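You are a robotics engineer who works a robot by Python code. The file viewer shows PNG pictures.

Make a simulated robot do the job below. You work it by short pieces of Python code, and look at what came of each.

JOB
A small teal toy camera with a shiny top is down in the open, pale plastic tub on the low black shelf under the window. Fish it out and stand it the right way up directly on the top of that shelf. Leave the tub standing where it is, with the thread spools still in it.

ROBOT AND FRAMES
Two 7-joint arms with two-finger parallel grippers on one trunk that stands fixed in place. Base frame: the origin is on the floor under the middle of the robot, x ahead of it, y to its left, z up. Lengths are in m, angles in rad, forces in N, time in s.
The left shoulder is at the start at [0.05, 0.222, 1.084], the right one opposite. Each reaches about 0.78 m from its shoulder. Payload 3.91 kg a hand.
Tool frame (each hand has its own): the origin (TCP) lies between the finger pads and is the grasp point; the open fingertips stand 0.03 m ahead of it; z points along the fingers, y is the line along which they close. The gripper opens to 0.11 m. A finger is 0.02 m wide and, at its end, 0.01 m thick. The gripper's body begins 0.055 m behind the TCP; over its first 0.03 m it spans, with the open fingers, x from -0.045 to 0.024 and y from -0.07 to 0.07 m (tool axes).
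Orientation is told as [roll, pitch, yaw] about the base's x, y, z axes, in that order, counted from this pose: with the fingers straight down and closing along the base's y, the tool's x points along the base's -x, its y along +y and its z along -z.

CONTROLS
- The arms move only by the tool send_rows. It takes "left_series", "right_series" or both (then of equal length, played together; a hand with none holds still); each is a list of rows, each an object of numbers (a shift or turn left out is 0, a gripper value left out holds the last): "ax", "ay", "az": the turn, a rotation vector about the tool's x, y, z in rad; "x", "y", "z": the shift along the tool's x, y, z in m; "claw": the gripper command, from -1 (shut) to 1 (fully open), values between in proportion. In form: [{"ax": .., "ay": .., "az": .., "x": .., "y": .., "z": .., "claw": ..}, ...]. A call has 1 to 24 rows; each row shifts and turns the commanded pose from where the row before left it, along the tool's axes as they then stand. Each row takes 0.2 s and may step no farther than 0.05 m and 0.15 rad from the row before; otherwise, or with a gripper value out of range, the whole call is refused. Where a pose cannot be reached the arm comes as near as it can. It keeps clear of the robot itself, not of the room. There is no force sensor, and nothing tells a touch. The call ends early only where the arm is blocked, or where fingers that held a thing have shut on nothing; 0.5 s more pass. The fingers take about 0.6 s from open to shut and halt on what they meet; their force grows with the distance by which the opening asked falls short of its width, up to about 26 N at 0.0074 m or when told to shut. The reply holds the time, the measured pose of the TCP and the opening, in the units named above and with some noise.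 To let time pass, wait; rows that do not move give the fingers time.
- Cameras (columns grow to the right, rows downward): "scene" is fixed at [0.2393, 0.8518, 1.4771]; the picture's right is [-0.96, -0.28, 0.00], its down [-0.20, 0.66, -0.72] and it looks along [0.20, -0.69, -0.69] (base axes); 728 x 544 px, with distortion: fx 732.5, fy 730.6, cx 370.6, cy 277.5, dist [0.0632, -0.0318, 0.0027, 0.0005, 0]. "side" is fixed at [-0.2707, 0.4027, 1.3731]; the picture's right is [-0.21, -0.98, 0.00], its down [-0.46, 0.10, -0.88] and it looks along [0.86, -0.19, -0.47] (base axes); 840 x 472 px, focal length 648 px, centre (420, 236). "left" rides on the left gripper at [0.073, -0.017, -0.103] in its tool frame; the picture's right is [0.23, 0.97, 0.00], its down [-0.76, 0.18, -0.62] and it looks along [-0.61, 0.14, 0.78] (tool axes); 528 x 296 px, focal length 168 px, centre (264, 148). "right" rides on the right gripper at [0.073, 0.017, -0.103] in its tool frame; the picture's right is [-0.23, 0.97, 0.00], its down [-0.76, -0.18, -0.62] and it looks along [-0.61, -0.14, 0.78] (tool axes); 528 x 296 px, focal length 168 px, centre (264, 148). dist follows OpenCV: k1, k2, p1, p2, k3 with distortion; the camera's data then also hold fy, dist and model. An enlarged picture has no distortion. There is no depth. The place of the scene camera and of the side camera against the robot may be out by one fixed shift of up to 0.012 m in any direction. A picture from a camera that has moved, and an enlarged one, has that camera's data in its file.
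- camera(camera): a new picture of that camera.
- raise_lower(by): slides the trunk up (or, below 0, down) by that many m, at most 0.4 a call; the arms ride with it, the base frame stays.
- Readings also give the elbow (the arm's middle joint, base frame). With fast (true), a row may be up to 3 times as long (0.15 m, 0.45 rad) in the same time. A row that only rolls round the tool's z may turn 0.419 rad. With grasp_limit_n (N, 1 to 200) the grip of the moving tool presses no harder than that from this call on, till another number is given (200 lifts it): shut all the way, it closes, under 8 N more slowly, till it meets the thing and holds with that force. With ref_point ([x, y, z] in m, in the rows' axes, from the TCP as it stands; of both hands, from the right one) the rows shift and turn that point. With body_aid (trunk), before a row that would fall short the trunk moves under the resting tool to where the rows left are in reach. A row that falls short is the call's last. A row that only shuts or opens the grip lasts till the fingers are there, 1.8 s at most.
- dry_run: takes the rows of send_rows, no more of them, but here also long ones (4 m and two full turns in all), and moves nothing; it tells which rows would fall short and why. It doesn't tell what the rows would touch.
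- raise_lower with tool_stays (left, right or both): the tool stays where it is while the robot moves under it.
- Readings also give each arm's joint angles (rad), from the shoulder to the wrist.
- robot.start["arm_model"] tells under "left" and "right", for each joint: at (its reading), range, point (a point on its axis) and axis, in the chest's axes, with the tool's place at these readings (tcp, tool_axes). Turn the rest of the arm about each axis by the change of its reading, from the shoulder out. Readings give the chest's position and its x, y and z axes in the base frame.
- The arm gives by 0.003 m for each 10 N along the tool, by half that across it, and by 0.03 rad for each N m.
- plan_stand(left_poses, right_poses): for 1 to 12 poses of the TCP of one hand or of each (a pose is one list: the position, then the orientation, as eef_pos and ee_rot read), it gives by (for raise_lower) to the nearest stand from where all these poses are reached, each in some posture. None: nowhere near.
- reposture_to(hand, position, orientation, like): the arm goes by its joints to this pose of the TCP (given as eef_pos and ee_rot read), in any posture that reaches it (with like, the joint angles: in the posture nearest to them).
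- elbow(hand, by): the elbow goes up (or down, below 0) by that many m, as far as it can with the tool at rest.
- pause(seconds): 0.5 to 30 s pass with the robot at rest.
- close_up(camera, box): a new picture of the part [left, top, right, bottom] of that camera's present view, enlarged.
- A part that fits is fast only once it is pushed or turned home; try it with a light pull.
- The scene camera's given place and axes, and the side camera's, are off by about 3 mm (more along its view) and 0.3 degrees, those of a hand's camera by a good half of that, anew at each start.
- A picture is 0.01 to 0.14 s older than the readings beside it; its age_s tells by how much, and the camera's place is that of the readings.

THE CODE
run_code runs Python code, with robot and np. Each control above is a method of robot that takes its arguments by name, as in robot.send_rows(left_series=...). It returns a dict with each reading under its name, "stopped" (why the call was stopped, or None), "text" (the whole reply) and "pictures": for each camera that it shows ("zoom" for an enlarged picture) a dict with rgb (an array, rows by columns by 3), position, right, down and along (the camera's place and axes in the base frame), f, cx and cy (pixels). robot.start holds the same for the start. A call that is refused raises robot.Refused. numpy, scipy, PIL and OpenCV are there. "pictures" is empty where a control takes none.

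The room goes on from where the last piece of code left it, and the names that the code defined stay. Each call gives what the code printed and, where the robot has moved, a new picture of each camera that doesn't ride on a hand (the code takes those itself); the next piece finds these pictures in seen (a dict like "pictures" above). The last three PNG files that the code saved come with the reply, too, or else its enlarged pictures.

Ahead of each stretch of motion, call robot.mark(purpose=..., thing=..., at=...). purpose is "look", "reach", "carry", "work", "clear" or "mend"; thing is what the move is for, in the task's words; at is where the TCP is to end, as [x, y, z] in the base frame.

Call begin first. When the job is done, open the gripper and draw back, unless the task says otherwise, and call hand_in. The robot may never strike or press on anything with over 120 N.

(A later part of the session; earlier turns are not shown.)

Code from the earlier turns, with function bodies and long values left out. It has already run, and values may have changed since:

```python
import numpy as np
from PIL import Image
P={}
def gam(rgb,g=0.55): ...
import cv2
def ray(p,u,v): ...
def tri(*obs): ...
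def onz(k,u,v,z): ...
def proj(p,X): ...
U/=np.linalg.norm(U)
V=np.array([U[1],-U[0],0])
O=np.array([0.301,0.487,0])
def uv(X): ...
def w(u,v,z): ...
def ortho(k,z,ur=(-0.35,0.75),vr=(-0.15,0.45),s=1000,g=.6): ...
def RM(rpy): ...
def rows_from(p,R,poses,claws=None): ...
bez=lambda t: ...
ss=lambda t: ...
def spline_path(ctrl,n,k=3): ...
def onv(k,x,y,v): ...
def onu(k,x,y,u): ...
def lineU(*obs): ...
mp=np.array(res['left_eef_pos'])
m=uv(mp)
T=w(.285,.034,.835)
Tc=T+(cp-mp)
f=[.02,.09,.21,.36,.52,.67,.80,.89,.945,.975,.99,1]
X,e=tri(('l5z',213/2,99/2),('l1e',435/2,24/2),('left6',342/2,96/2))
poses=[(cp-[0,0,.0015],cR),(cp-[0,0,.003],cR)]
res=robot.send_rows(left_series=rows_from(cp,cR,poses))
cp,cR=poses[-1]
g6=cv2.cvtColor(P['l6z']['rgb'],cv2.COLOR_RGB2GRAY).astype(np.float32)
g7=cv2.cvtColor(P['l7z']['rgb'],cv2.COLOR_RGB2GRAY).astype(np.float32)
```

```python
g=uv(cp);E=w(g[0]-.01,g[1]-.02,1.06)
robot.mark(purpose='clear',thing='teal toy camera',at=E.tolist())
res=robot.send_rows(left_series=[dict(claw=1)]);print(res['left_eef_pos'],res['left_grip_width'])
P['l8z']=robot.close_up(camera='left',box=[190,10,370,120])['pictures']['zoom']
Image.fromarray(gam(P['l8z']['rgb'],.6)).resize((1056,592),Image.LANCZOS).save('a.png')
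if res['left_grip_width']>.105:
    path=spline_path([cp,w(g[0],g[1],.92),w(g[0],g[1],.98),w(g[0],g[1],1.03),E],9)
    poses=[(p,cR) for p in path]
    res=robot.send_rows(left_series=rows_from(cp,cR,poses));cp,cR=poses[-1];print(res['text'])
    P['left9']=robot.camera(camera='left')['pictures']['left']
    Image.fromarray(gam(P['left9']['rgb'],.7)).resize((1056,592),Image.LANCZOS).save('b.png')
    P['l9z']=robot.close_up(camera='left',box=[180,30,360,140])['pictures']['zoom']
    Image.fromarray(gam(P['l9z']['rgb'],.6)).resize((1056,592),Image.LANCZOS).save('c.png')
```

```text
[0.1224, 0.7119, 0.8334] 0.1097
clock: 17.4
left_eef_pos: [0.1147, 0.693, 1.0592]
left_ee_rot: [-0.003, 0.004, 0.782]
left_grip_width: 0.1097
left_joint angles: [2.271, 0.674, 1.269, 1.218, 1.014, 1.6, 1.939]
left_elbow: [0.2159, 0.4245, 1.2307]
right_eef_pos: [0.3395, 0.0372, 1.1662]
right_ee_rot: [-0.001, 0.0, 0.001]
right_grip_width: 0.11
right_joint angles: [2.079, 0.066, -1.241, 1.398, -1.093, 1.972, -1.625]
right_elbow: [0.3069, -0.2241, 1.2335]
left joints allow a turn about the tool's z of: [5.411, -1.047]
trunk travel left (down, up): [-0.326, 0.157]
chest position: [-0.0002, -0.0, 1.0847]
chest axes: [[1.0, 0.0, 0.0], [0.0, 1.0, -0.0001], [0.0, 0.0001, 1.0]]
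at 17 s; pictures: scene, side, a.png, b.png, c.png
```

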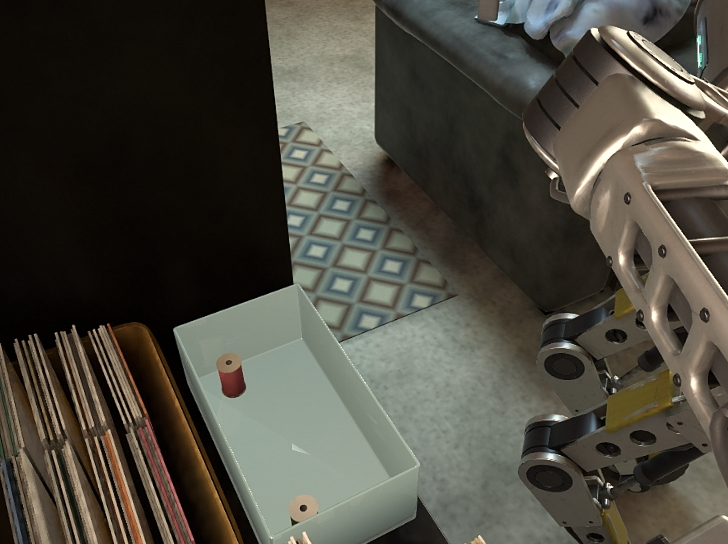

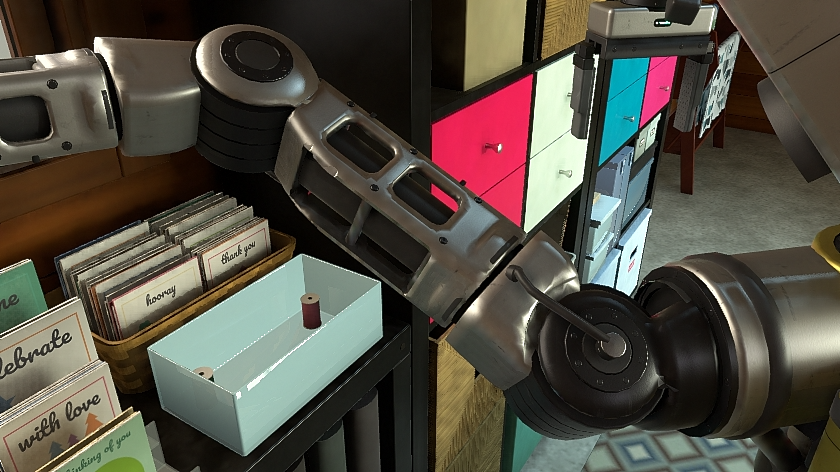

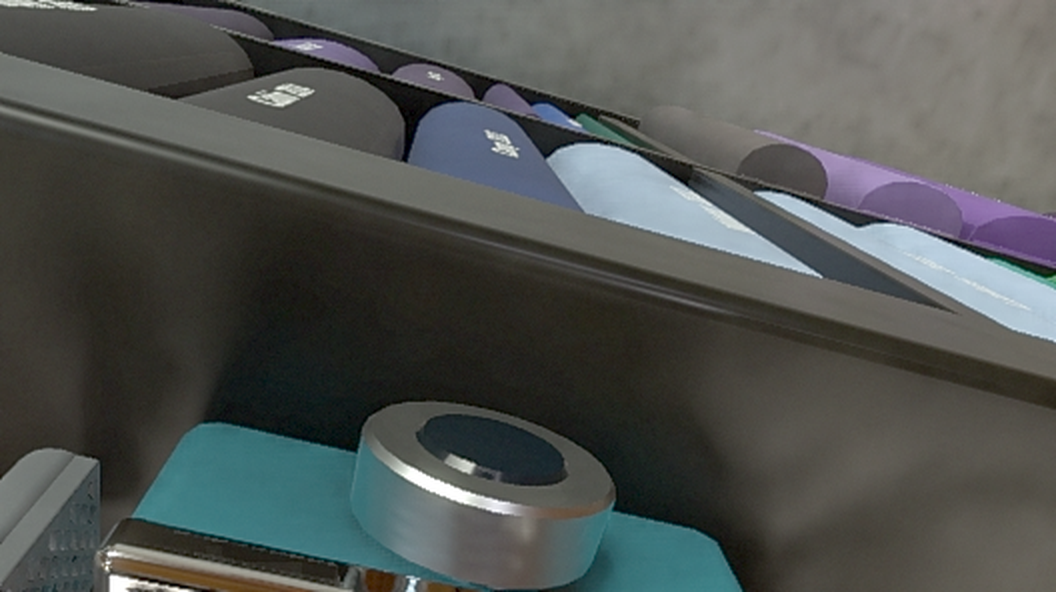

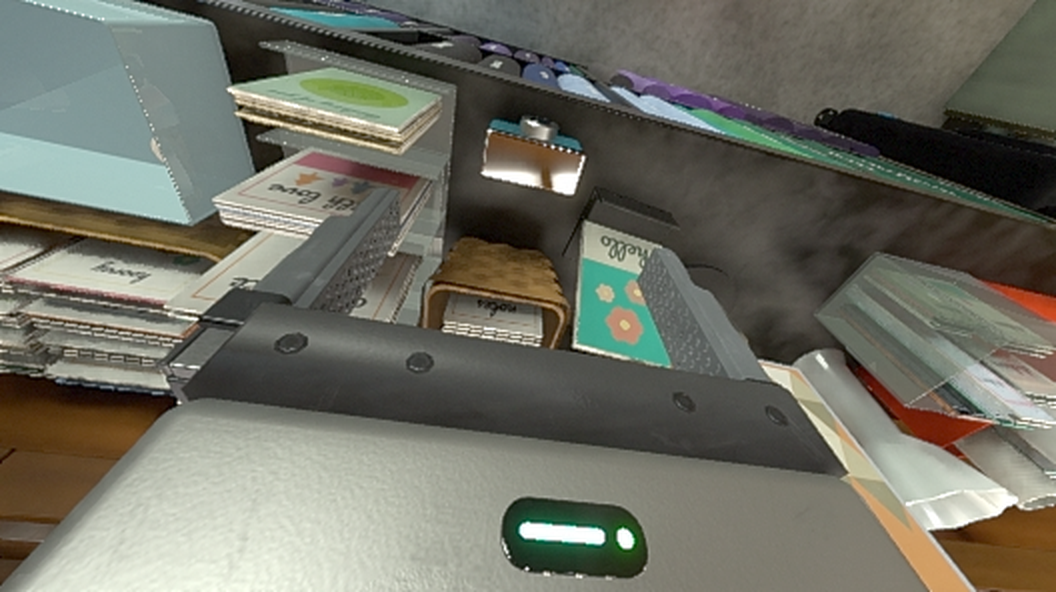

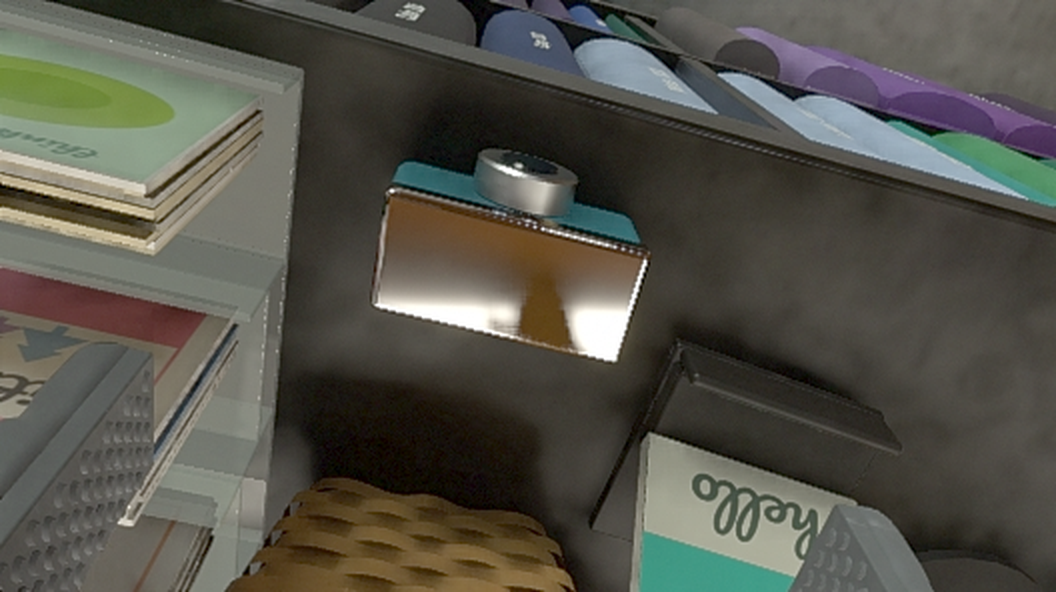

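Request:
hand_in()

```text
Handed in.
```

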